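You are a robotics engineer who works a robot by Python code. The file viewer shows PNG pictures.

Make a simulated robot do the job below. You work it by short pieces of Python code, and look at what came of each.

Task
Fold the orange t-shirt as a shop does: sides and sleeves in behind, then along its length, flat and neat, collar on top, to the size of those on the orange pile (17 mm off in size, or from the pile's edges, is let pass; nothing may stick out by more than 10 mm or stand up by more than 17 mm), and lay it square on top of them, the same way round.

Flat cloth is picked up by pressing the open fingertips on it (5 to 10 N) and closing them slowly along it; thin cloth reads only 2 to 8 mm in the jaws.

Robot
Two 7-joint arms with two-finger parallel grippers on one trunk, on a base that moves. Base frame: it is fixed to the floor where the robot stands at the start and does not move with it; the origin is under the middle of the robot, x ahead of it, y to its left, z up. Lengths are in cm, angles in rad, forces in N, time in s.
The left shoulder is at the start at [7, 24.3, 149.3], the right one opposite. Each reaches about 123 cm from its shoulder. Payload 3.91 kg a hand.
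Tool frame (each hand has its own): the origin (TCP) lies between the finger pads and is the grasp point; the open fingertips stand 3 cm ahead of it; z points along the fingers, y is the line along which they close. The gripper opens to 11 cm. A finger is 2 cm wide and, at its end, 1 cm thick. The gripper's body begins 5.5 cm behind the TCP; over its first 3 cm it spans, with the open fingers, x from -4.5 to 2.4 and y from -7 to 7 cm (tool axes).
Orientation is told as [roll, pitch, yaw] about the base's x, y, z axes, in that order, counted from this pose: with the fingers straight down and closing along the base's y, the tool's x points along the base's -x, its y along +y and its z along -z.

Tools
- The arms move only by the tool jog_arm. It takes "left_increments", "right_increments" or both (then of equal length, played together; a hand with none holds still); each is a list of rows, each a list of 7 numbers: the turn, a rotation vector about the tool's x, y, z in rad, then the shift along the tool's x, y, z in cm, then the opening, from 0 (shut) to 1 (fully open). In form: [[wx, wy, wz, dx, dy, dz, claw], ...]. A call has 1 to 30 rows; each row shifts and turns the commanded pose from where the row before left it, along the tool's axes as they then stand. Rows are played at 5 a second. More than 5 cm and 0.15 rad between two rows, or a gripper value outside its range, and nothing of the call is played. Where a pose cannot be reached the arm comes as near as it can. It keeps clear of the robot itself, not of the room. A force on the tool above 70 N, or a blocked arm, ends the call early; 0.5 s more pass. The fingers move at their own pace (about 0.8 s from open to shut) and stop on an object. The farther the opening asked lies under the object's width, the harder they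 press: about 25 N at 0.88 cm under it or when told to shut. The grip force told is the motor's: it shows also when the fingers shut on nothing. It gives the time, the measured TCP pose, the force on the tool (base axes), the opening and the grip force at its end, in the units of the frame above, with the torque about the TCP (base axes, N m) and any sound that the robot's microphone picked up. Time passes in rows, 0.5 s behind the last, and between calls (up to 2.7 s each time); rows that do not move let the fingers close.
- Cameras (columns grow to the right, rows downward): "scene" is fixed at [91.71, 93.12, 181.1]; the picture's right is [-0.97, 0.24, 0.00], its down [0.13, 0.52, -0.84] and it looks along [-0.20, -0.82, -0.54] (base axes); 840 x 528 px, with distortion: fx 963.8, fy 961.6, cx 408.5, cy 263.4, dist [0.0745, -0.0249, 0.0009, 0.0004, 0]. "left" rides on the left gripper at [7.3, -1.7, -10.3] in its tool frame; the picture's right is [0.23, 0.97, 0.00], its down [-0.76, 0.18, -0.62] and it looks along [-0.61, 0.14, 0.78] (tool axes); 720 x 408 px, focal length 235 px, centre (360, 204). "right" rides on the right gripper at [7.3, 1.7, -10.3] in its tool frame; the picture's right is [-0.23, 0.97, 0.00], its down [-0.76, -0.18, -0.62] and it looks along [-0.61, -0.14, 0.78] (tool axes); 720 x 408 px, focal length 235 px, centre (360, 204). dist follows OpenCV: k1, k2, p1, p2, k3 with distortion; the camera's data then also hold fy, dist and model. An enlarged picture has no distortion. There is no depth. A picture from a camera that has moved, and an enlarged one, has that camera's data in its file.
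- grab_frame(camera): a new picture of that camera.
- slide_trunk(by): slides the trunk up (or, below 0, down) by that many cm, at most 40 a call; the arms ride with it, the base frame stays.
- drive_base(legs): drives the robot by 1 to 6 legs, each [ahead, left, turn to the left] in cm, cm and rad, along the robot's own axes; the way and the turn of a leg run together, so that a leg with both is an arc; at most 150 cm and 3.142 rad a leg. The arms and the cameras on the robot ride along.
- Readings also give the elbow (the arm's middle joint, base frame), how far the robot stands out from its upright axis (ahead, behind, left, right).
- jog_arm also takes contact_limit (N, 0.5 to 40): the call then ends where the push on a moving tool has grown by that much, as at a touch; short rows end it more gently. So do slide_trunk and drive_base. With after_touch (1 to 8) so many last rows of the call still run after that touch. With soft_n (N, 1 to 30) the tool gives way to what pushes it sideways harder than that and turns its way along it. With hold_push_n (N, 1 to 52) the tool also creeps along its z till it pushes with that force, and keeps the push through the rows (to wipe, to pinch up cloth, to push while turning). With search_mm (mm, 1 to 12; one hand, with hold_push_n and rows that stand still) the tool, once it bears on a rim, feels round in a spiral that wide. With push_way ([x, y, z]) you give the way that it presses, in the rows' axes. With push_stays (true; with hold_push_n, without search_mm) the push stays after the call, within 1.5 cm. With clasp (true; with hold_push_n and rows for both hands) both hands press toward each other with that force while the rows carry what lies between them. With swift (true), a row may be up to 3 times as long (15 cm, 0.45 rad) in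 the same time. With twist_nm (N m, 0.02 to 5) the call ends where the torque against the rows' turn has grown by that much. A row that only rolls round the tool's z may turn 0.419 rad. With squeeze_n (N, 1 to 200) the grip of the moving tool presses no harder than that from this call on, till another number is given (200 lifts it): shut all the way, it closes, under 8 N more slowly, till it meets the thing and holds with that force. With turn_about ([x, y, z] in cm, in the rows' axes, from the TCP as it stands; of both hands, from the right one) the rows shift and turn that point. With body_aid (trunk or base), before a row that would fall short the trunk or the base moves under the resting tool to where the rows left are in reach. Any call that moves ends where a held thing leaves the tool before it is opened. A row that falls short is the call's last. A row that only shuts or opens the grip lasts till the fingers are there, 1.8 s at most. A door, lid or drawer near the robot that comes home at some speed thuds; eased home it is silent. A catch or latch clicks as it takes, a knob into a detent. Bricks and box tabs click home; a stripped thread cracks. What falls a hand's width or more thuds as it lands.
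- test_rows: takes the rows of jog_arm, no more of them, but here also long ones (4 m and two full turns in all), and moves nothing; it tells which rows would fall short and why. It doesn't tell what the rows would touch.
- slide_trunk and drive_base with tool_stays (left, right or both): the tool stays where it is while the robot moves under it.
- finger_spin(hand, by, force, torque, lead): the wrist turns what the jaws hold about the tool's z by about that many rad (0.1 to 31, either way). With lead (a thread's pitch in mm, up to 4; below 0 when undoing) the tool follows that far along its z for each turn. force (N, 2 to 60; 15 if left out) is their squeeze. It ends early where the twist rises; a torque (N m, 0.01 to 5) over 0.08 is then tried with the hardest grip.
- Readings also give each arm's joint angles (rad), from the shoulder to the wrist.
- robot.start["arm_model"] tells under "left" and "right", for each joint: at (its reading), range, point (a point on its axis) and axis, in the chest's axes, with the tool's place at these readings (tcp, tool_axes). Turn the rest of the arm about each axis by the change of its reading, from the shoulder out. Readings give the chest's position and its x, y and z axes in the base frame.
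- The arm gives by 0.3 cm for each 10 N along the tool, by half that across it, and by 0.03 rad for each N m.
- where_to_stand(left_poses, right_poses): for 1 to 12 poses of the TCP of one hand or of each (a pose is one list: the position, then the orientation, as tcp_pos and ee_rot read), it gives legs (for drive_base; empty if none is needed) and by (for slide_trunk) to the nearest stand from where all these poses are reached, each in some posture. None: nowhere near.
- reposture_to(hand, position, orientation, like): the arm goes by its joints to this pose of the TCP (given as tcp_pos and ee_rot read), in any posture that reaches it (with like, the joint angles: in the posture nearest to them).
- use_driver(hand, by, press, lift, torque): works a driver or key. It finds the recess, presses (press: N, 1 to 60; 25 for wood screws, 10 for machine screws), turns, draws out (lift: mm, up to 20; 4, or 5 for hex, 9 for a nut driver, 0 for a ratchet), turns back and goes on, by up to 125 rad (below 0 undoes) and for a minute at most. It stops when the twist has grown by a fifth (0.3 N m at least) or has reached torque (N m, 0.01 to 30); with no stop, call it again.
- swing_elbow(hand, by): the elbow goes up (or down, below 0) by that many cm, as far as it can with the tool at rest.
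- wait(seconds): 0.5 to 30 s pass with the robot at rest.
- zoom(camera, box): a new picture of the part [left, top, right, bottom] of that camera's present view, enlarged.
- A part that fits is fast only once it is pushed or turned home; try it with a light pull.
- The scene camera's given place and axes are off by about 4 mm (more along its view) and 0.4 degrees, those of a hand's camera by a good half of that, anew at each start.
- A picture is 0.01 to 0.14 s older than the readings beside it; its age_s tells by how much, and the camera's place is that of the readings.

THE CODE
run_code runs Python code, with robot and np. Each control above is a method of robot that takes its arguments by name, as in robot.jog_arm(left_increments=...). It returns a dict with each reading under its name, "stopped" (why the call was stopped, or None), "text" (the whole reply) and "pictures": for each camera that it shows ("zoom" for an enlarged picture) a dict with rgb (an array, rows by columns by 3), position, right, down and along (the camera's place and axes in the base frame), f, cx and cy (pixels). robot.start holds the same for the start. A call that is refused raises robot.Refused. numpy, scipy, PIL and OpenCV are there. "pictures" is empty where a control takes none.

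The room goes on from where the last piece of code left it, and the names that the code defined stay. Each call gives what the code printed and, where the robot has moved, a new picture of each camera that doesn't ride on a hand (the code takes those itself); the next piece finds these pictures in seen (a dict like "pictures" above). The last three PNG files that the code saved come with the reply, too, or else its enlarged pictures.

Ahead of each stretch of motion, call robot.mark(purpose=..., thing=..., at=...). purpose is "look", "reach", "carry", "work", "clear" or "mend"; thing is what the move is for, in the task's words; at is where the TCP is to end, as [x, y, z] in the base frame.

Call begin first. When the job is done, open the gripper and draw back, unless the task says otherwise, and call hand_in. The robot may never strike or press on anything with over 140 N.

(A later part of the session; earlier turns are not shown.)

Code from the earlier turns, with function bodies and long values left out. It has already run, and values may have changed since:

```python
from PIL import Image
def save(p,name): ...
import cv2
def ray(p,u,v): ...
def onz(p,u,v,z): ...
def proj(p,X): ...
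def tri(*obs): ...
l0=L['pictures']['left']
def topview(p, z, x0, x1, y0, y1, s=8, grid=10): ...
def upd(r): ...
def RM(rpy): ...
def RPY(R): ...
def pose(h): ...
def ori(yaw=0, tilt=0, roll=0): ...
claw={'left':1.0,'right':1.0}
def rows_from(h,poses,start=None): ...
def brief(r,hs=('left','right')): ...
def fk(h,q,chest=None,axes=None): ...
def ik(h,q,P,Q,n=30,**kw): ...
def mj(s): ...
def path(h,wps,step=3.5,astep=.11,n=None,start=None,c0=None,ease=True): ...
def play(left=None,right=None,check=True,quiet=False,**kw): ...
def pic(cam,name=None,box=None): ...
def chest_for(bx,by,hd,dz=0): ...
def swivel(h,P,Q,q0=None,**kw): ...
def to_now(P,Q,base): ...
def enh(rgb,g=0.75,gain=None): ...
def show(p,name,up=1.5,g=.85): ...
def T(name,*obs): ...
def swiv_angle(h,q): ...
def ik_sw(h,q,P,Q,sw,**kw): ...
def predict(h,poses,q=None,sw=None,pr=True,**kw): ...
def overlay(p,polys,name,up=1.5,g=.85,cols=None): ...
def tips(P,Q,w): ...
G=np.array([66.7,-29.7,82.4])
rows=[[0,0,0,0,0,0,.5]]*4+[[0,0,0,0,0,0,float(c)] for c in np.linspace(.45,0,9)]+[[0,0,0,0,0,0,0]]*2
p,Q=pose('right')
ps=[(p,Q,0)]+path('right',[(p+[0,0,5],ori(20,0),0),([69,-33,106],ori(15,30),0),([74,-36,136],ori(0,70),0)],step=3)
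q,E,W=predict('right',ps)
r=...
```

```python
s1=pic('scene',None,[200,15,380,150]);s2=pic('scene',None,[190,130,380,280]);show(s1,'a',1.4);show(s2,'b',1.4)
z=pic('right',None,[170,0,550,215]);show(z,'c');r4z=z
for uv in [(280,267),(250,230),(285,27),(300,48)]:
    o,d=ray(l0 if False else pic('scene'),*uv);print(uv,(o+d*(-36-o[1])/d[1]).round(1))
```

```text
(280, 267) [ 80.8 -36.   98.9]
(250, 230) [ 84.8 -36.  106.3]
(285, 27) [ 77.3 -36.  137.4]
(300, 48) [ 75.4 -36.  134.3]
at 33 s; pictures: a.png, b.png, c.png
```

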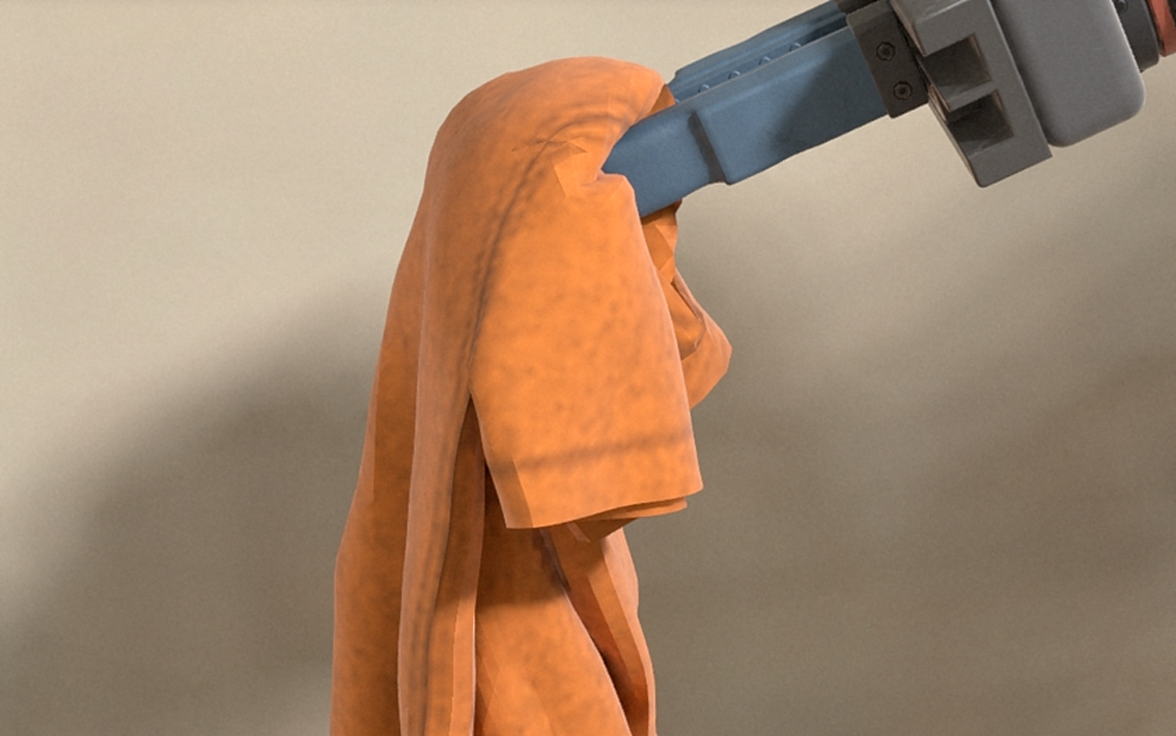

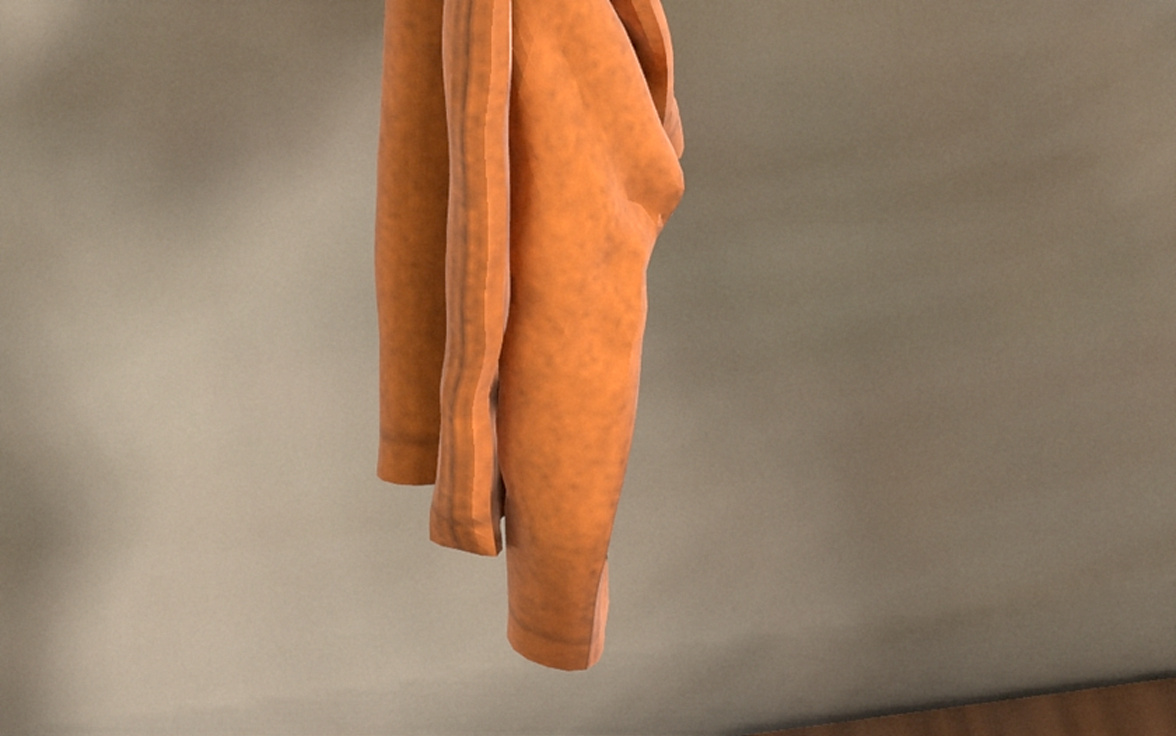

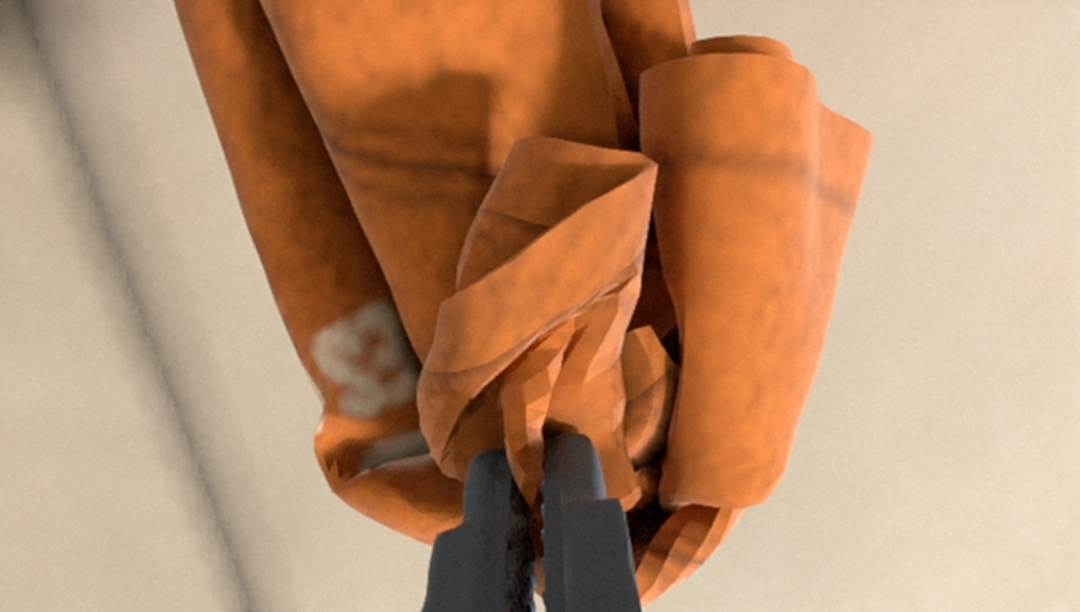

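```python
sc=pic('scene')
for P,Q in (([64,-17,121],ori(-50,60)),([66,-18,118],ori(-55,58)),([62,-20,118],ori(-42,58))):
    for sw in (83,60,40):
        ps=path('left',[(P,Q,1)])
        q,E,W=predict('left',ps,sw=sw)
        print('   px elbow',proj(sc,E[-1]).round(),'wrist',proj(sc,W[-1]).round(),'tcp',proj(sc,P).round())
    print(robot.test_rows(left_increments=rows_from('left',ps))['text'])
```

```text
left elbow ymin 37 xmax 82 zmin 125 end [ 82.  37. 132.] wrist ymin -5 xmax 54 maxerr 1.1 q [ 1.14  0.78 -1.67  2.49  0.03 -1.4   1.46] sw 83
   px elbow [[357. 407.]] wrist [[520. 155.]] tcp [[413. 186.]]
left elbow ymin 40 xmax 72 zmin 114 end [ 72.  40. 116.] wrist ymin -5 xmax 54 maxerr 1.1 q [ 0.64  0.72 -1.16  2.49  0.01 -1.41  1.06] sw 59
   px elbow [[487. 554.]] wrist [[520. 156.]] tcp [[413. 186.]]
left elbow ymin 38 xmax 59 zmin 104 end [ 59.  38. 104.] wrist ymin -5 xmax 54 maxerr 1.1 q [ 0.3   0.55 -0.82  2.49 -0.01 -1.41  0.71] sw 39
   px elbow [[600. 596.]] wrist [[521. 156.]] tcp [[413. 186.]]
left hand would fall short: row 7 (row 7: joint 4 at its end (1 is at the shoulder); short by 3.1 cm and 0.07 rad; another posture of the arm reaches the last pose; with body_aid the robot looks for a place from which the rows are in reach)
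left elbow ymin 39 xmax 81 zmin 125 end [ 81.  39. 131.] wrist ymin -5 xmax 57 maxerr 0.0 q [ 1.09  0.82 -1.64  2.44  0.06 -1.23  1.36] sw 82
   px elbow [[377. 434.]] wrist [[496. 173.]] tcp [[396. 204.]]
left elbow ymin 42 xmax 71 zmin 114 end [ 71.  42. 115.] wrist ymin -5 xmax 57 maxerr 0.0 q [ 0.6   0.75 -1.12  2.44  0.09 -1.26  0.97] sw 60
   px elbow [[504. 570.]] wrist [[496. 173.]] tcp [[396. 204.]]
left elbow ymin 39 xmax 59 zmin 104 end [ 59.  39. 104.] wrist ymin -5 xmax 57 maxerr 0.0 q [ 0.28  0.56 -0.77  2.44  0.1  -1.29  0.62] sw 40
   px elbow [[612. 606.]] wrist [[496. 173.]] tcp [[396. 204.]]
every row is in reach
left elbow ymin 28 xmax 83 zmin 126 end [ 83.  28. 131.] wrist ymin -9 xmax 52 maxerr 0.0 q [ 1.18  0.62 -1.77  2.44  0.03 -1.61  1.62] sw 83
   px elbow [[323. 350.]] wrist [[536. 152.]] tcp [[421. 194.]]
left elbow ymin 33 xmax 73 zmin 114 end [ 73.  33. 115.] wrist ymin -9 xmax 52 maxerr 0.0 q [ 0.72  0.62 -1.32  2.44 -0.09 -1.6   1.22] sw 59
   px elbow [[447. 505.]] wrist [[536. 152.]] tcp [[421. 194.]]
left elbow ymin 33 xmax 61 zmin 104 end [ 61.  33. 104.] wrist ymin -9 xmax 52 maxerr 0.0 q [ 0.39  0.49 -1.    2.44 -0.18 -1.55  0.89] sw 40
   px elbow [[562. 562.]] wrist [[536. 152.]] tcp [[421. 194.]]
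every row is in reach
at 33 s; pictures: scene
```

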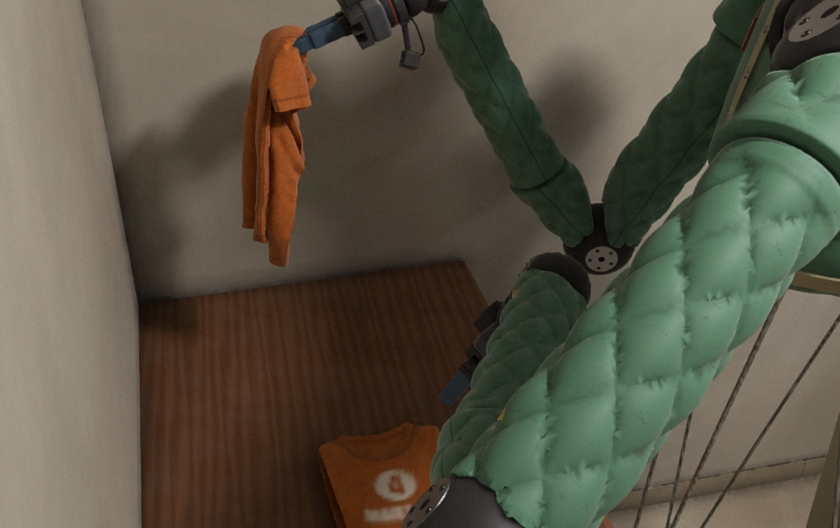

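```python
ps=path('left',[([62,-21,117],ori(-40,58),1)])
robot.mark(purpose='reach',thing='other shoulder of the orange t-shirt',at=[62,-21,117])
r=play(left=ps)
l5=pic('left','a')
def upright(p,name,up=1.5):
    im=enh(p['rgb'],.85)[::-1,::-1]
    Image.fromarray(cv2.resize(im,None,fx=up,fy=up,interpolation=cv2.INTER_CUBIC)).save(name+'.png')
```

```text
t 35.3 stopped: None
  left p [62.04, -21.01, 117.08] rot [-0.005, -1.011, -0.695] F [-1.6, 0.7, 1.0] w 10.99 gf 0.0 elb [78.7, 29.6, 122.6] q [0.953, 0.62, -1.569, 2.435, -0.054, -1.651, 1.454]
  base [13.91, 5.14, -0.508] chest [15.23, 4.71, 149.27] out [76.0, 27.0, 60.0, 31.0]
at 35 s; pictures: scene, a.png
```

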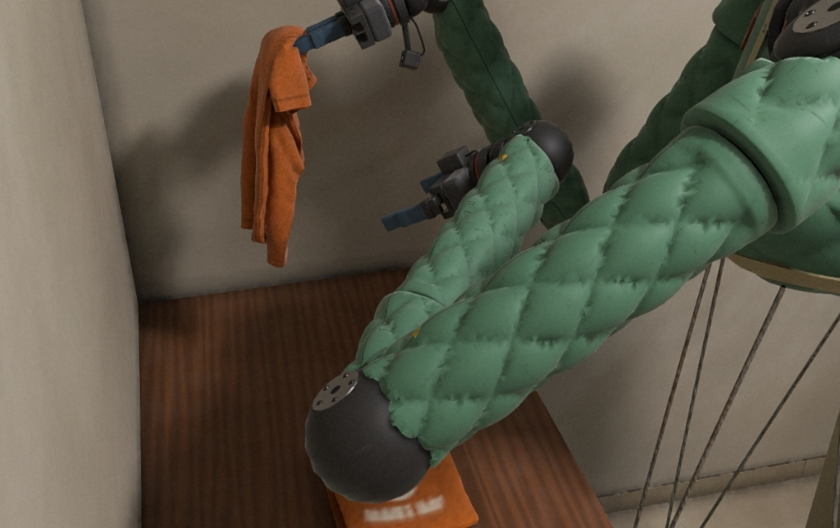

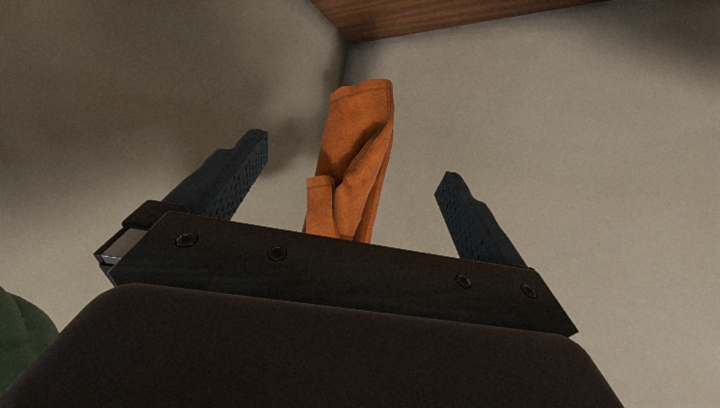

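```python
la=pic('left',None,[265,65,435,161]);lb=pic('left',None,[265,150,435,246]);show(la,'a');show(lb,'b')
for uv in [(308,180),(332,177),(333,95),(388,80),(388,120)]:
    o,d=ray(l5,*uv);print(uv,[(o+d*(x-o[0])/d[0]).round(1) for x in (76,80,84)])
```

```text
(308, 180) [array([ 76. , -38.7, 117.8]), array([ 80. , -42.7, 118.1]), array([ 84. , -46.7, 118.3])]
(332, 177) [array([ 76. , -34.4, 116.7]), array([ 80. , -37.7, 116.8]), array([ 84. , -41.1, 116.8])]
(333, 95) [array([ 76. , -36.8, 105.9]), array([ 80. , -40.5, 104.2]), array([ 84. , -44.2, 102.5])]
(388, 80) [array([ 76. , -28.8, 104.4]), array([ 80. , -31.2, 102.5]), array([ 84. , -33.6, 100.6])]
(388, 120) [array([ 76. , -27.7, 109. ]), array([ 80. , -30. , 107.8]), array([ 84. , -32.2, 106.6])]
at 35 s; pictures: a.png, b.png
```

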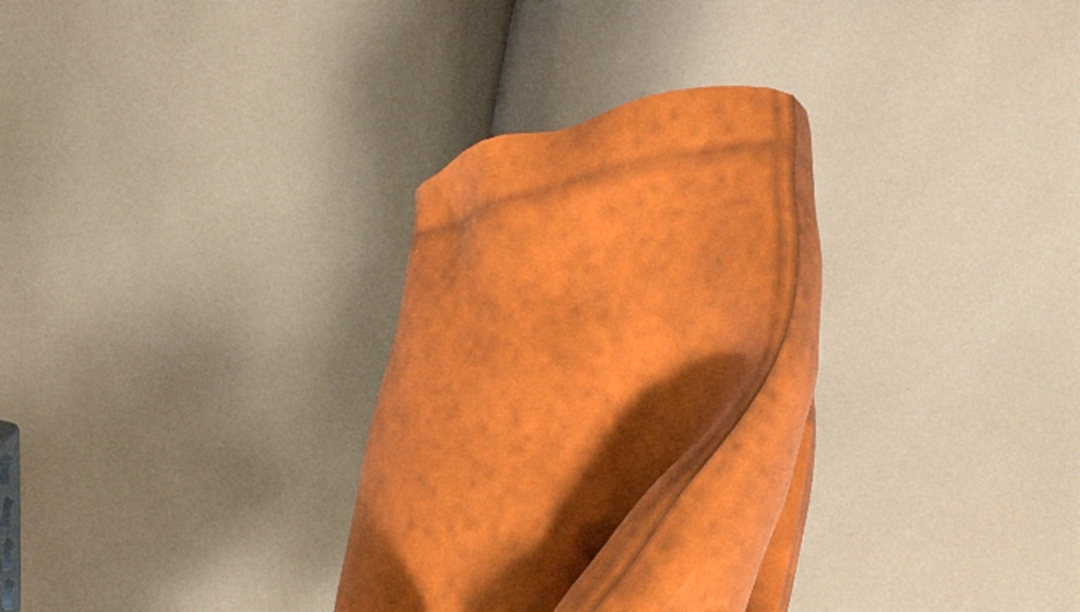

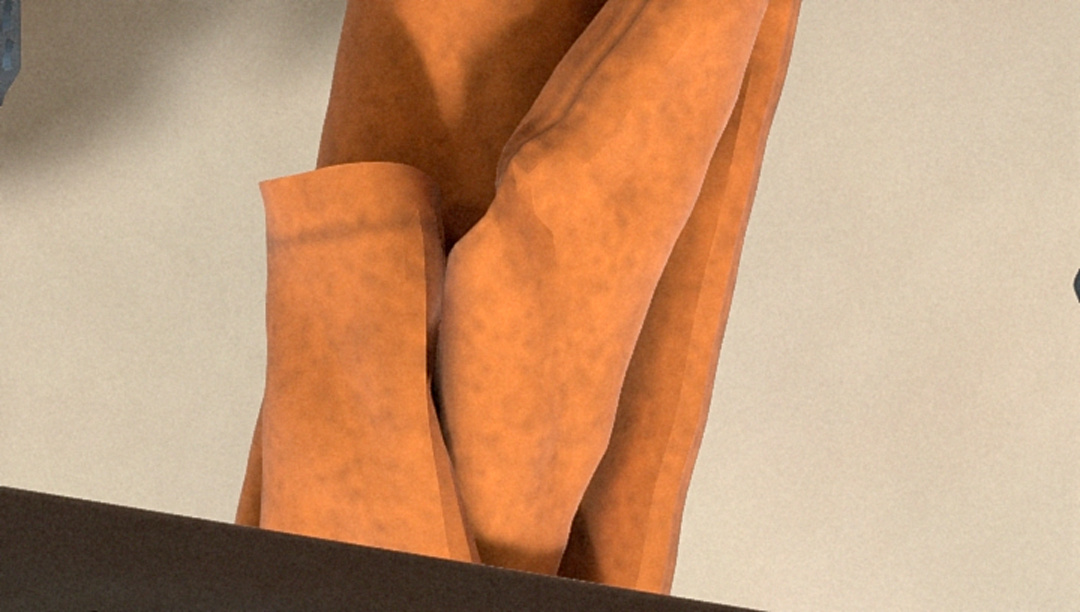

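```python
s3=pic('scene',None,[240,80,360,190]);show(s3,'a',1.3)
r5=pic('right',None,[220,0,420,113]);show(r5,'b')
u=1.5
def epi(pa,uv,pb,xs,ub=1):
    o,d=ray(pa,*uv);P=[o+d*(x-o[0])/d[0] for x in xs]
    return [(p.round(1).tolist(),(proj(pb,p)[0]*ub).round().tolist()) for p in P]
for uv in [(262,183),(430,180),(425,400),(470,555),(265,520)]:
    print(uv);[print('   ',e) for e in epi(lb,(uv[0]/u,uv[1]/u),s3,[74,76,78,80,82],1.3)]
```

```text
(262, 183)
    ([74.0, -37.1, 117.6], [639.0, 450.0])
    ([76.0, -39.1, 117.7], [544.0, 418.0])
    ([78.0, -41.2, 117.8], [450.0, 387.0])
    ([80.0, -43.2, 118.0], [358.0, 357.0])
    ([82.0, -45.3, 118.1], [267.0, 327.0])
(430, 180)
    ([74.0, -32.7, 116.8], [671.0, 560.0])
    ([76.0, -34.3, 116.9], [576.0, 537.0])
    ([78.0, -36.0, 116.9], [482.0, 514.0])
    ([80.0, -37.6, 117.0], [389.0, 491.0])
    ([82.0, -39.2, 117.0], [298.0, 469.0])
(425, 400)
    ([74.0, -31.8, 121.0], [668.0, 415.0])
    ([76.0, -33.4, 121.4], [571.0, 379.0])
    ([78.0, -34.9, 121.8], [474.0, 343.0])
    ([80.0, -36.5, 122.2], [379.0, 308.0])
    ([82.0, -38.1, 122.7], [284.0, 273.0])
(470, 555)
    ([74.0, -30.1, 123.6], [675.0, 343.0])
    ([76.0, -31.5, 124.2], [576.0, 300.0])
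    ([78.0, -32.9, 124.9], [478.0, 257.0])
    ([80.0, -34.3, 125.5], [380.0, 215.0])
    ([82.0, -35.7, 126.2], [282.0, 173.0])
(265, 520)
    ([74.0, -35.4, 124.4], [636.0, 216.0])
    ([76.0, -37.3, 125.2], [536.0, 163.0])
    ([78.0, -39.1, 125.9], [438.0, 112.0])
    ([80.0, -41.0, 126.6], [341.0, 61.0])
    ([82.0, -42.9, 127.3], [245.0, 10.0])
at 35 s; pictures: a.png, b.png
```

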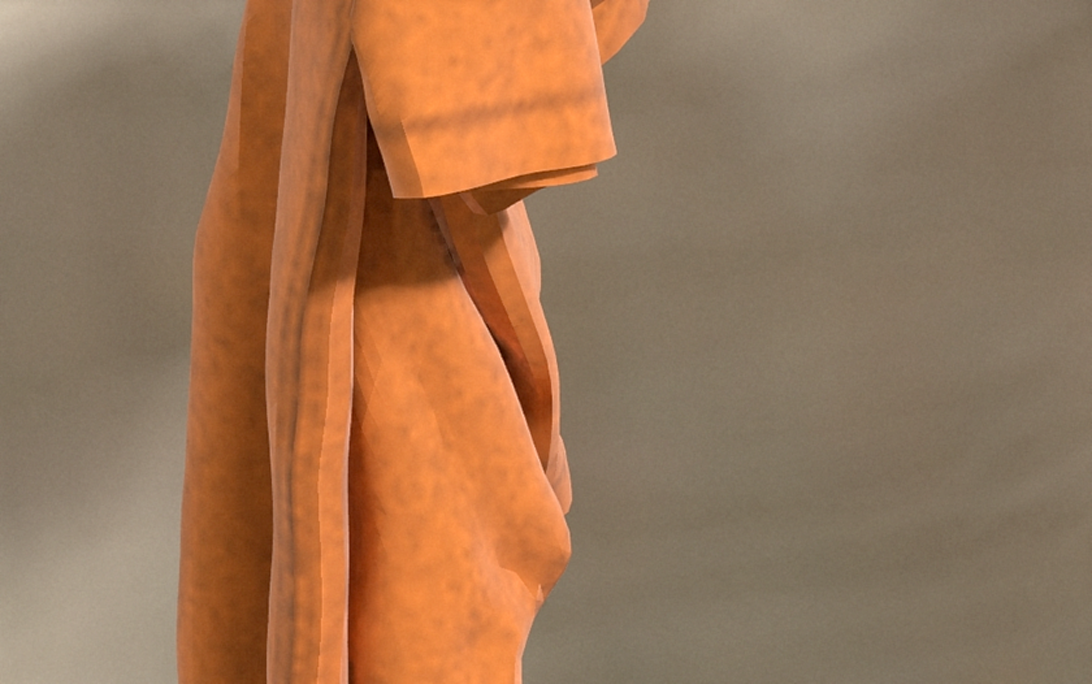

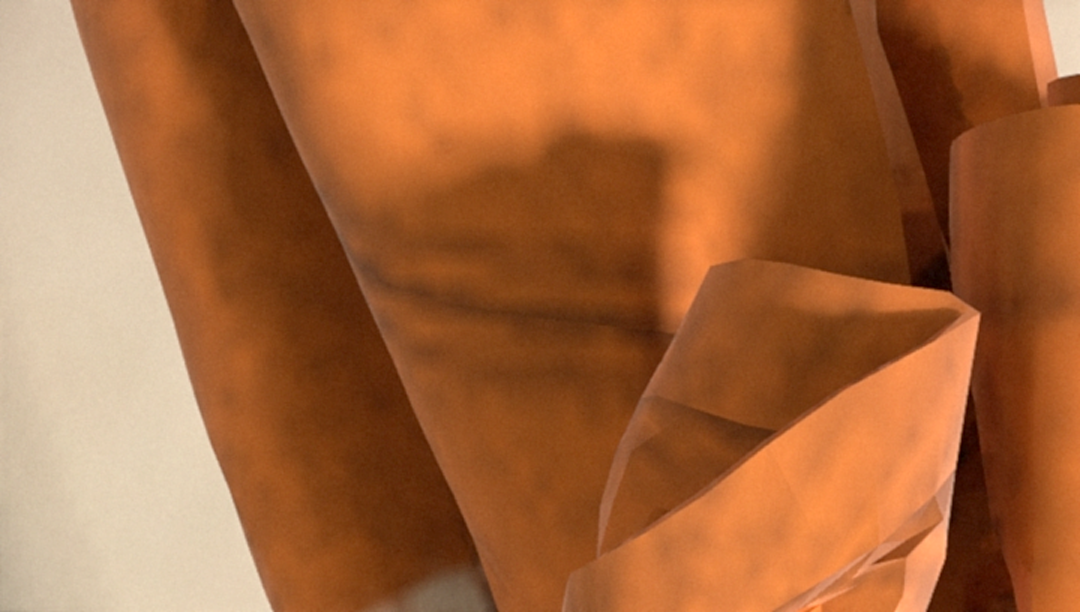

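```python
s4=pic('scene',None,[225,195,325,275]);show(s4,'a',1.3)
B=T('hem B',(la,790/1.5,95/1.5),(s2,597/1.4,668/1.4))
T('hem B line',(la,785/1.5,140/1.5),(s2,596/1.4,642/1.4))
for uv in [(790,95),(700,87),(560,130),(417,190),(815,260),(815,410)]:
    print(uv);[print('   ',e) for e in epi(la,(uv[0]/1.5,uv[1]/1.5),s4,[78,80,82,84],1.3)]
```

```text
hem B [ 80.1 -31.  102.3] [0.17 0.17]
hem B line [ 80.1 -30.9 103.3] [0.14 0.14]
(790, 95)
    ([78.0, -29.8, 103.5], [770.0, 562.0])
    ([80.0, -31.0, 102.5], [651.0, 588.0])
    ([82.0, -32.2, 101.5], [535.0, 613.0])
    ([84.0, -33.4, 100.6], [420.0, 638.0])
(700, 87)
    ([78.0, -32.0, 103.2], [753.0, 514.0])
    ([80.0, -33.3, 102.2], [635.0, 536.0])
    ([82.0, -34.7, 101.2], [519.0, 557.0])
    ([84.0, -36.0, 100.2], [405.0, 578.0])
(560, 130)
    ([78.0, -35.3, 103.9], [723.0, 385.0])
    ([80.0, -36.9, 102.9], [606.0, 399.0])
    ([82.0, -38.5, 102.0], [490.0, 412.0])
    ([84.0, -40.1, 101.1], [377.0, 424.0])
(417, 190)
    ([78.0, -39.2, 105.0], [690.0, 228.0])
    ([80.0, -41.0, 104.2], [572.0, 230.0])
    ([82.0, -42.9, 103.4], [457.0, 233.0])
    ([84.0, -44.8, 102.5], [344.0, 236.0])
(815, 260)
    ([78.0, -28.6, 106.6], [770.0, 445.0])
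    ([80.0, -29.6, 105.9], [649.0, 463.0])
    ([82.0, -30.7, 105.2], [530.0, 481.0])
    ([84.0, -31.8, 104.5], [412.0, 499.0])
(815, 410)
    ([78.0, -27.9, 109.5], [765.0, 322.0])
    ([80.0, -28.9, 109.0], [643.0, 332.0])
    ([82.0, -30.0, 108.5], [521.0, 341.0])
    ([84.0, -31.0, 108.0], [400.0, 351.0])
at 35 s; pictures: a.png
```

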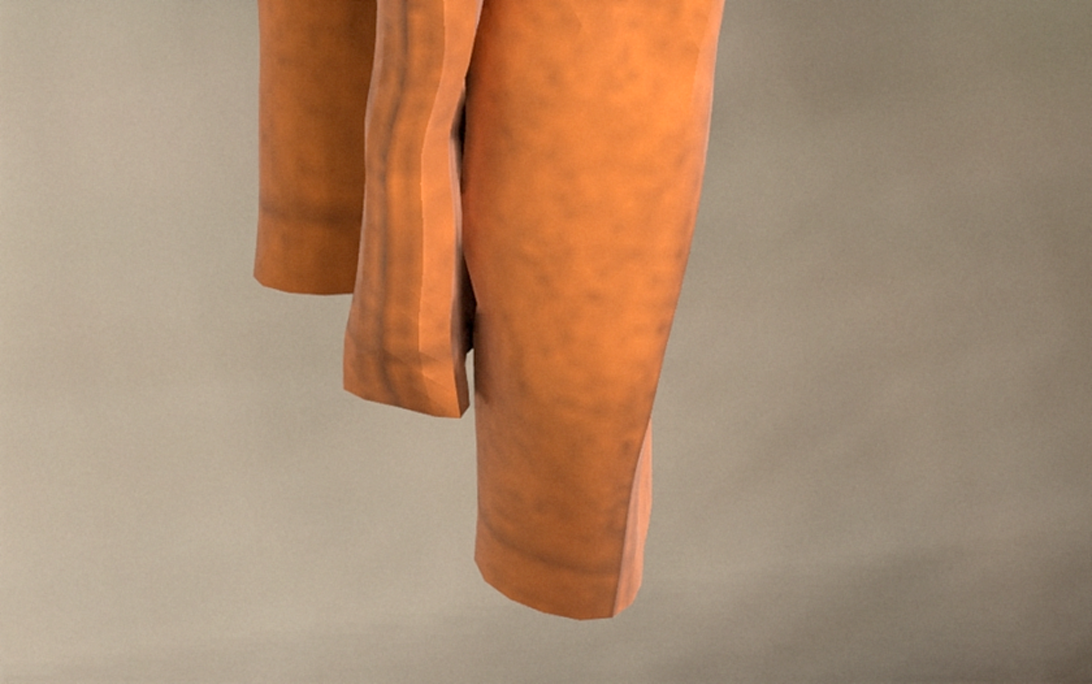

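```python
ps=path('right',[([76,-40,134],ori(-90,0,48),0)],astep=.125)
print(len(ps));q,E,W=predict('right',ps)
robot.mark(purpose='work',thing='let the orange t-shirt hang out from its shoulder',at=[76,-40,134])
if E[:,1].min()>-48:
    r=play(right=ps)
    z=pic('scene','a',[130,0,480,350]);r6=pic('right','b');l6=pic('left','c')
```

```text
15
right elbow ymin -34 xmax 36 zmin 101 end [ 36. -34. 105.] wrist ymin -40 xmax 62 maxerr 0.0 q [ 0.53  0.01 -0.16  2.13  0.35 -1.81  1.47] sw -5
t 38.9 stopped: None
  right p [75.97, -39.92, 134.09] rot [0.838, -0.005, -1.571] F [-0.3, 0.3, 0.1] w 0.48 gf 24.3 elb [37.9, -27.1, 104.5] q [0.511, -0.134, -0.082, 2.155, 0.225, -1.871, 1.325]
  base [13.91, 5.14, -0.508] chest [15.32, 4.76, 149.34] out [79.0, 27.0, 60.0, 32.0]
at 40 s; pictures: scene, a.png, b.png, c.png
```

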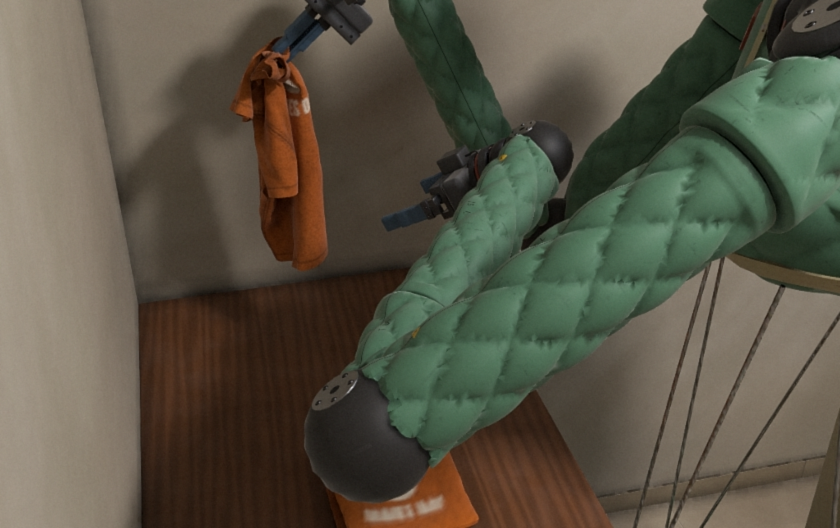

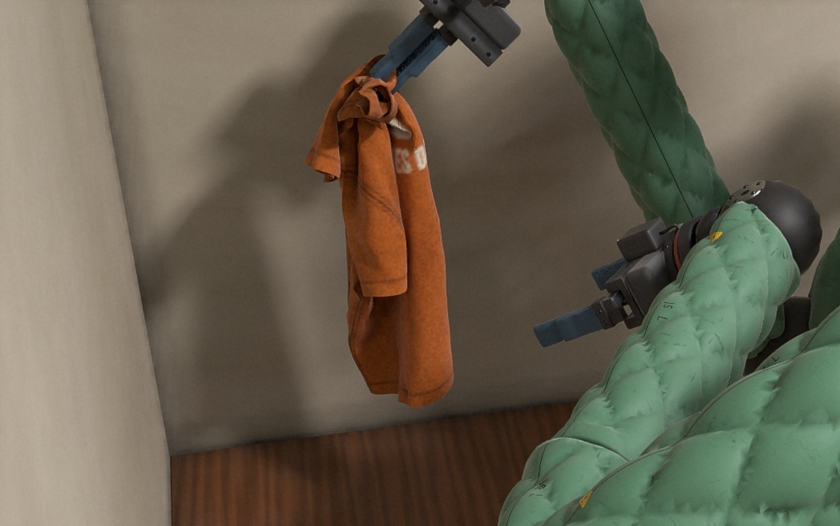

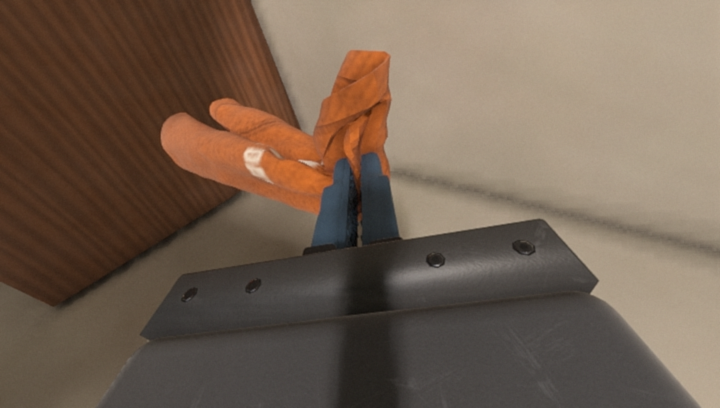

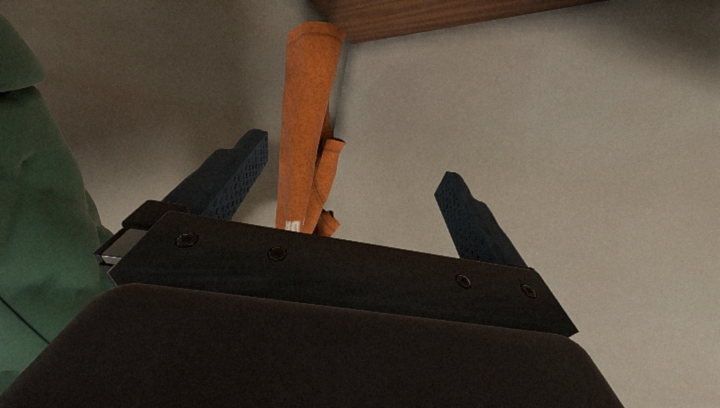

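```python
s5=pic('scene',None,[205,25,355,130]);show(s5,'a',1.3)
s6=pic('scene',None,[205,110,355,215]);show(s6,'b',1.3)
l6z=pic('left',None,[220,125,420,238]);show(l6z,'c')
```

```text
at 40 s; pictures: a.png, b.png, c.png
```

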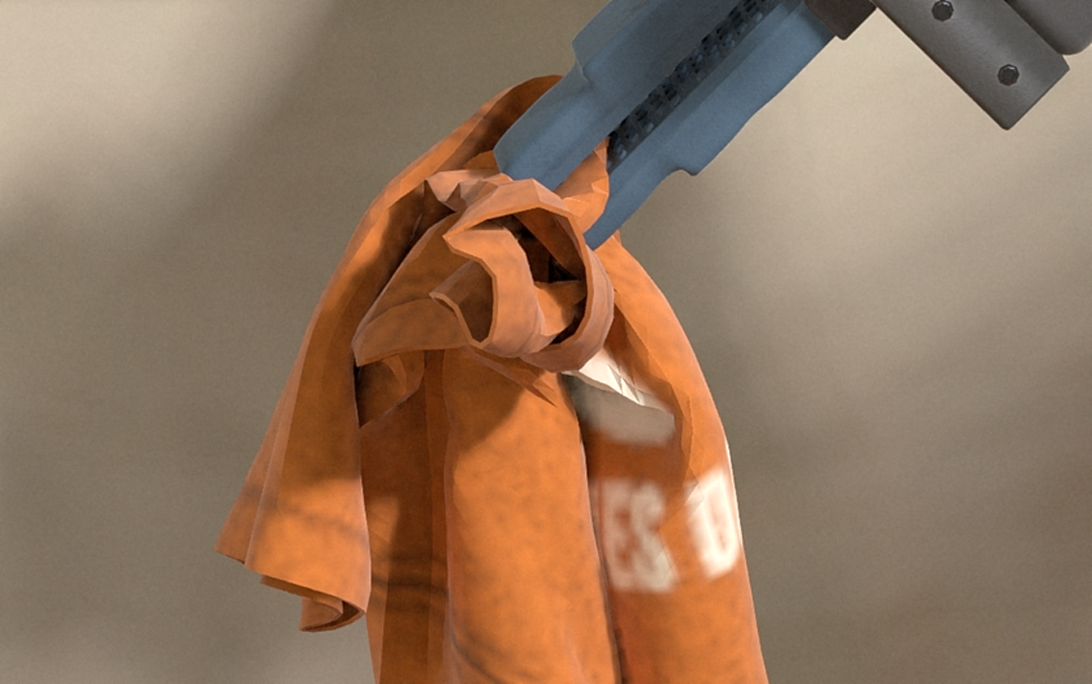

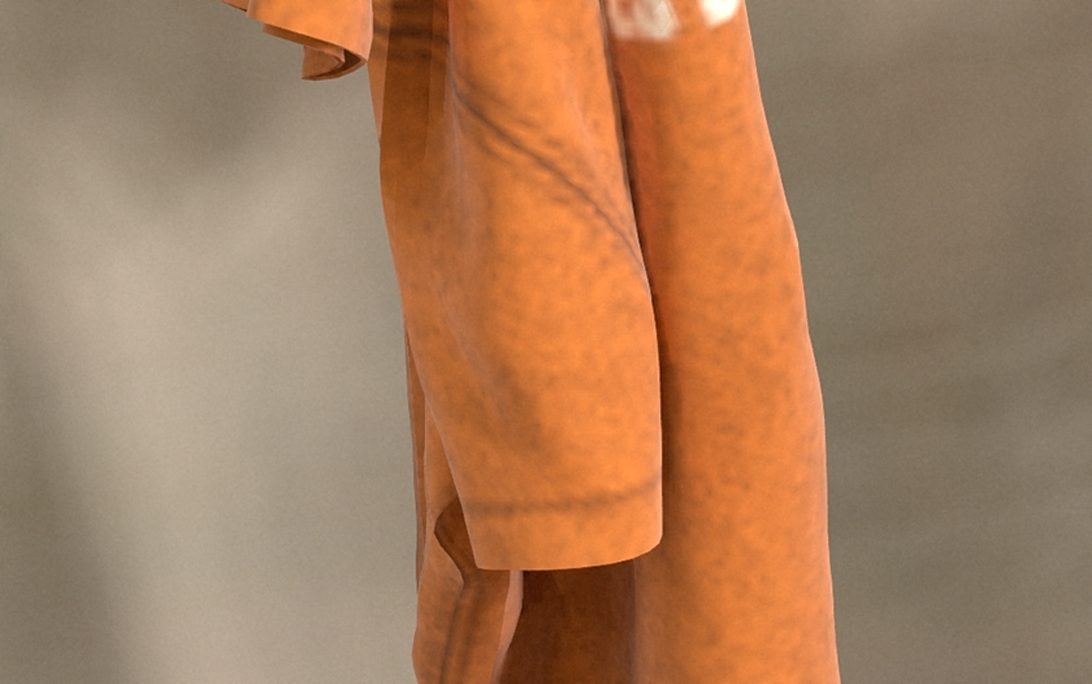

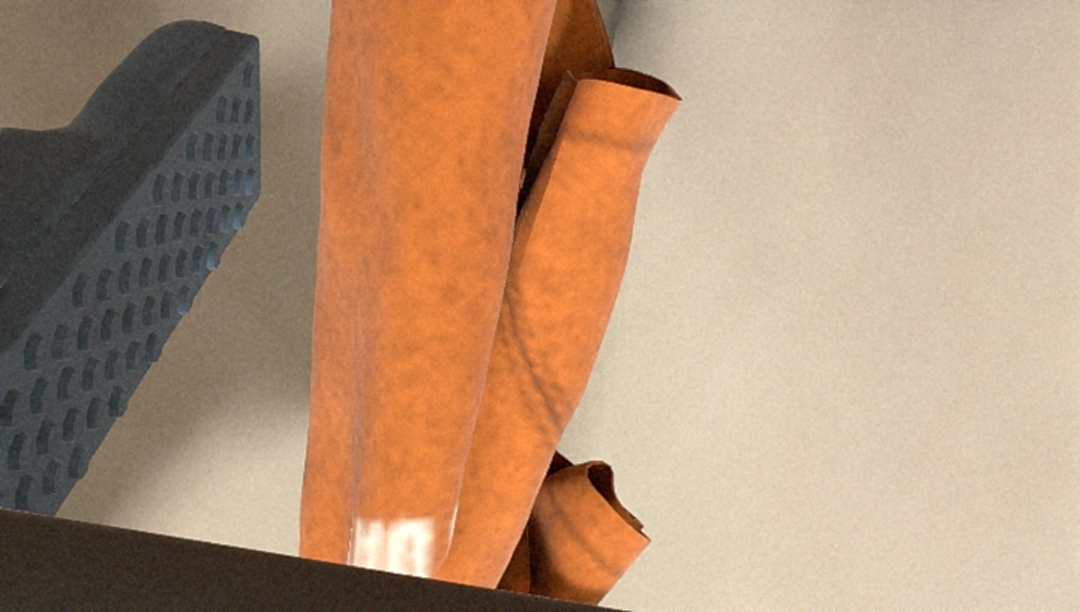

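```python
T('sleeve end',(l6z,682/1.5,98/1.5),(s6,480/1.3,567/1.3))
def curve_tri(pa,uva,ua,pb,poly,ub):
    # point in a against a polyline in b
    best=None
    poly=np.array(poly,float)
    for i in range(len(poly)-1):
        for t in np.linspace(0,1,30):
            q=poly[i]*(1-t)+poly[i+1]*t
            X,e=tri((pa,uva[0]/ua,uva[1]/ua),(pb,q[0]/ub,q[1]/ub))
            if best is None or e[0]<best[1]: best=(X,e[0],q)
    return best
seam=[(400,45),(455,80),(520,140),(590,195),(630,240),(650,290)]
for uv in [(560,425),(535,370),(512,310),(505,285)]:
    X,e,q=curve_tri(l6z,uv,1.5,s6,seam,1.3);print('armhole',uv,X.round(1),round(e,2),q.round())
hemline=[(460,505),(540,510),(600,503),(660,480)]
for uv in [(650,150),(610,140),(565,135)]:
    X,e,q=curve_tri(l6z,uv,1.5,s6,hemline,1.3);print('cuff',uv,X.round(1),round(e,2),q.round())
T('text',(l6z,432/1.5,520/1.5),(s5,715/1.3,578/1.3))
T('collar',(l6z,650/1.5,540/1.5),(s5,357/1.3,362/1.3));T('collar',(l6z,650/1.5,540/1.5),(s5,432/1.3,295/1.3))
sc=pic('scene')
for uv in [(380,150),(440,170),(630,200),(650,290),(400,45),(780,200)]:
    o,d=ray(s6,uv[0]/1.3,uv[1]/1.3);print(uv,[(o+d*(y-o[1])/d[1]).round(1) for y in (-38,-40,-42)])
```

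```text
sleeve end [ 81.2 -37.2 111. ] [0.11 0.11]
armhole (560, 425) [ 79.2 -37.8 121. ] 0.0 [534. 151.]
armhole (535, 370) [ 77.8 -37.8 119.5] 0.01 [600. 206.]
armhole (512, 310) [ 77.  -38.3 118. ] 0.0 [636. 254.]
armhole (505, 285) [ 76.8 -38.6 117.3] 0.0 [643. 273.]
cuff (650, 150) [ 78.3 -35.7 113.1] 0.0 [608. 500.]
cuff (610, 140) [ 77.3 -36.2 113.1] 0.0 [650. 484.]
cuff (565, 135) [ 76.8 -37.2 112.9] 0.27 [660. 480.]
text [ 74.9 -37.8 123.6] [0.01 0.01]
collar [ 83.4 -38.5 126.8] [2.47 2.47]
collar [ 82.  -38.  127.4] [3.44 3.44]
(380, 150) [array([ 82.6, -38. , 121.3]), array([ 82.5, -40. , 120.4]), array([ 82.3, -42. , 119.5])]
(440, 170) [array([ 81.3, -38. , 120.7]), array([ 81.2, -40. , 119.8]), array([ 81. , -42. , 118.8])]
(630, 200) [array([ 77.1, -38. , 119.5]), array([ 76.8, -40. , 118.5]), array([ 76.6, -42. , 117.6])]
(650, 290) [array([ 76.7, -38. , 117.1]), array([ 76.5, -40. , 116.2]), array([ 76.3, -42. , 115.2])]
(400, 45) [array([ 82. , -38. , 123.8]), array([ 81.8, -40. , 122.9]), array([ 81.7, -42. , 122.1])]
(780, 200) [array([ 73.6, -38. , 119.1]), array([ 73.3, -40. , 118.1]), array([ 73.1, -42. , 117.2])]
at 40 s; pictures: none, as the robot has not moved
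```

```python
ps=path('left',[([78,-20,120],ori(-90,68),.8),([87,-31,122.5],ori(-127,76),.62)],astep=.125)
print(len(ps));q,E,W=predict('left',ps)
robot.mark(purpose='reach',thing='other shoulder of the orange t-shirt',at=[87,-31,122.5])
if E[:,0].max()<93:
    r=play(left=ps)
    l7=pic('left','a');l7z=pic('left',None,[190,50,530,243]);show(l7z,'b');s7=pic('scene','c',[180,20,400,220])
```

```text
15
left elbow ymin 31 xmax 81 zmin 122 end [ 81.  31. 127.] wrist ymin -16 xmax 98 maxerr 0.0 q [ 1.02  0.65 -1.16  1.54  2.38 -0.95 -1.35] sw 71
t 45.0 stopped: None
  left p [87.05, -30.78, 122.54] rot [-0.007, -1.323, -2.206] F [0.6, -0.1, 2.1] w 6.72 gf 0.0 elb [86.0, 26.5, 152.8] q [1.695, 0.627, -2.171, 1.585, 0.281, 0.789, 1.068]
  base [13.91, 5.14, -0.508] chest [15.6, 4.73, 149.14] out [91.0, 27.0, 64.0, 32.0]
at 46 s; pictures: scene, a.png, b.png, c.png
```

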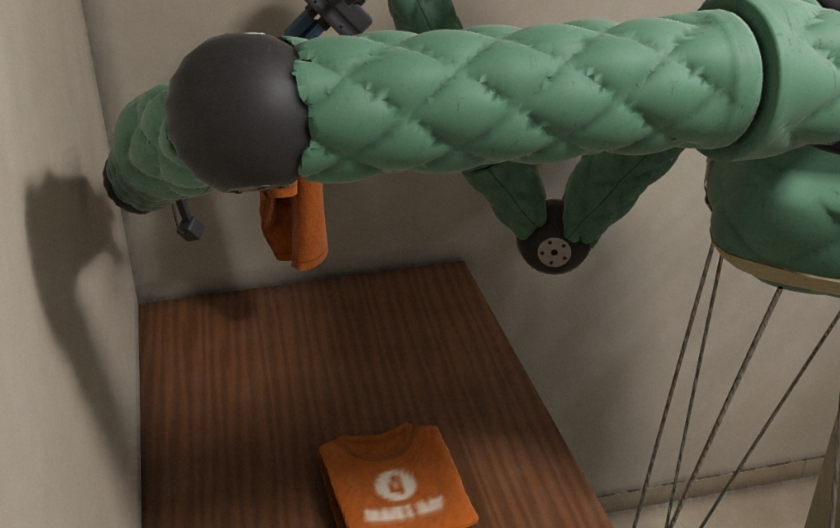

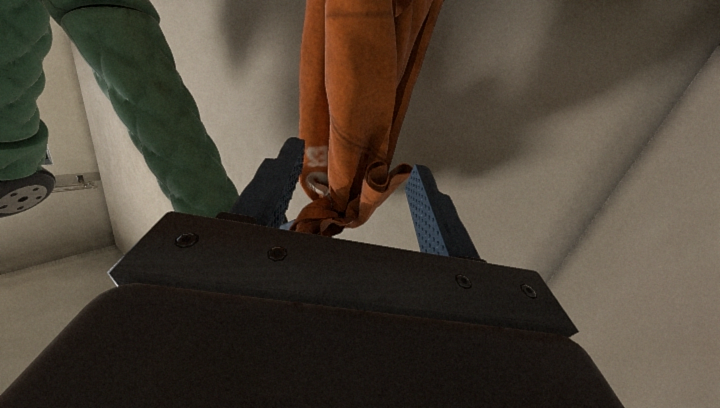

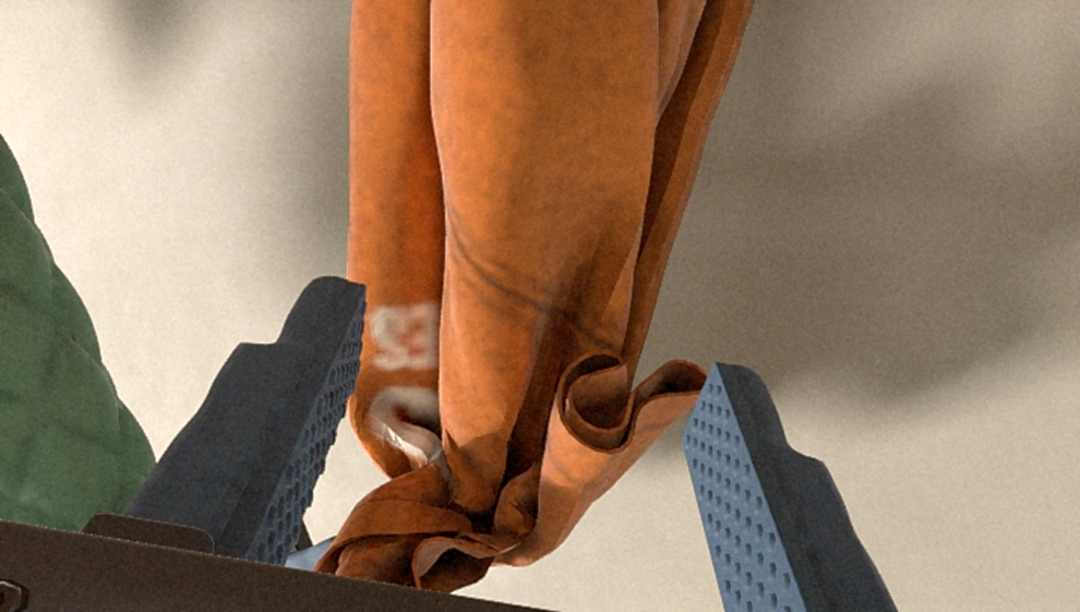

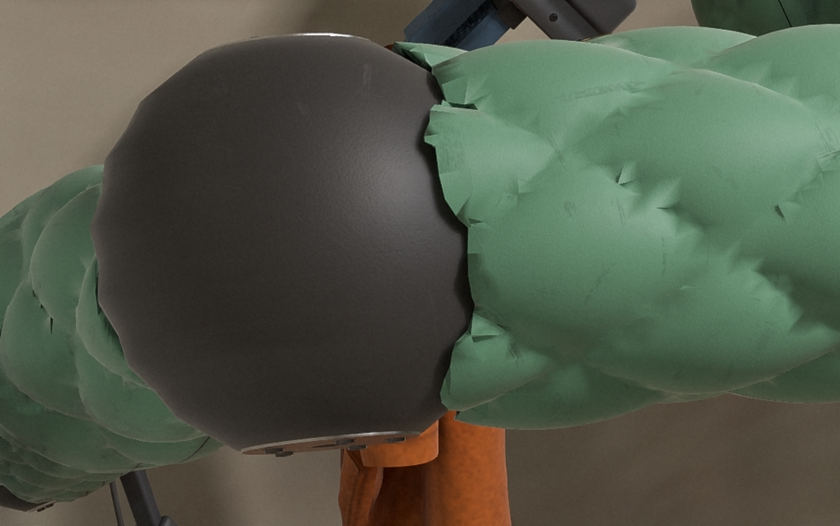

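```python
for uv in [(555,305),(500,280),(455,235),(610,335)]:
    X,e,q=curve_tri(l7z,uv,1.5,s6,[(372,35),(420,40)]+seam[1:],1.3);print('armhole',uv,X.round(1),round(e,2),q.round())
edge=[(372,60),(385,200),(410,330),(440,430),(480,567)]
for uv in [(630,260),(648,170),(657,80),(655,10)]:
    X,e,q=curve_tri(l7z,uv,1.5,s6,edge,1.3);print('edge',uv,X.round(1),round(e,2),q.round())
T('sleeveA',(l7z,705/1.5,375/1.5),(s5,217/1.3,548/1.3));T('sleeveA roll',(l7z,590/1.5,355/1.5),(s5,310/1.3,628/1.3))
G=np.array([80.2,-39.3,121]);Q=ori(-122,76)
def fingerbox(P,Q,w,L=5):
    P=np.array(P,float);out=[]
    for s in(1,-1):
        out.append([P+Q@np.array([x,s*(w/2),z]) for x,z in((-1,3),(1,3),(1,3-L),(-1,3-L))])
    return out
G=np.array([81.5,-37.3,121.3])
print([np.mean(t,0).round(1) for t in tips(G,Q,6.2)])
overlay(l7z,tips(G,Q,6.2),'a');overlay(s6,tips(G,Q,6.2)+fingerbox(G,Q,6.2),'b',up=1.3);overlay(l6z,tips(G,Q,6.2)+fingerbox(G,Q,6.2),'c')
```

```text
armhole (555, 305) [ 80.9 -40.9 122. ] 0.01 [439.  62.]
armhole (500, 280) [ 79.9 -39.  121.5] 0.02 [493. 115.]
armhole (455, 235) [ 78.8 -38.1 120.5] 0.01 [551. 165.]
armhole (610, 335) [ 82.4 -42.  122.5] 0.13 [372.  35.]
edge (630, 260) [ 82.3 -42.5 120.2] 0.01 [377. 113.]
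edge (648, 170) [ 82.3 -42.1 117.6] 0.01 [389. 222.]
edge (657, 80) [ 82.1 -41.5 115.3] 0.01 [408. 321.]
edge (655, 10) [ 81.8 -40.9 113.8] 0.01 [428. 389.]
sleeveA [ 85.5 -43.4 123. ] [0.06 0.06]
sleeveA roll [ 83.7 -38.9 122.7] [0.23 0.23]
[array([ 83. , -41.7, 120.6]), array([ 76.9, -37.9, 120.6])]
at 46 s; pictures: a.png, b.png, c.png
```

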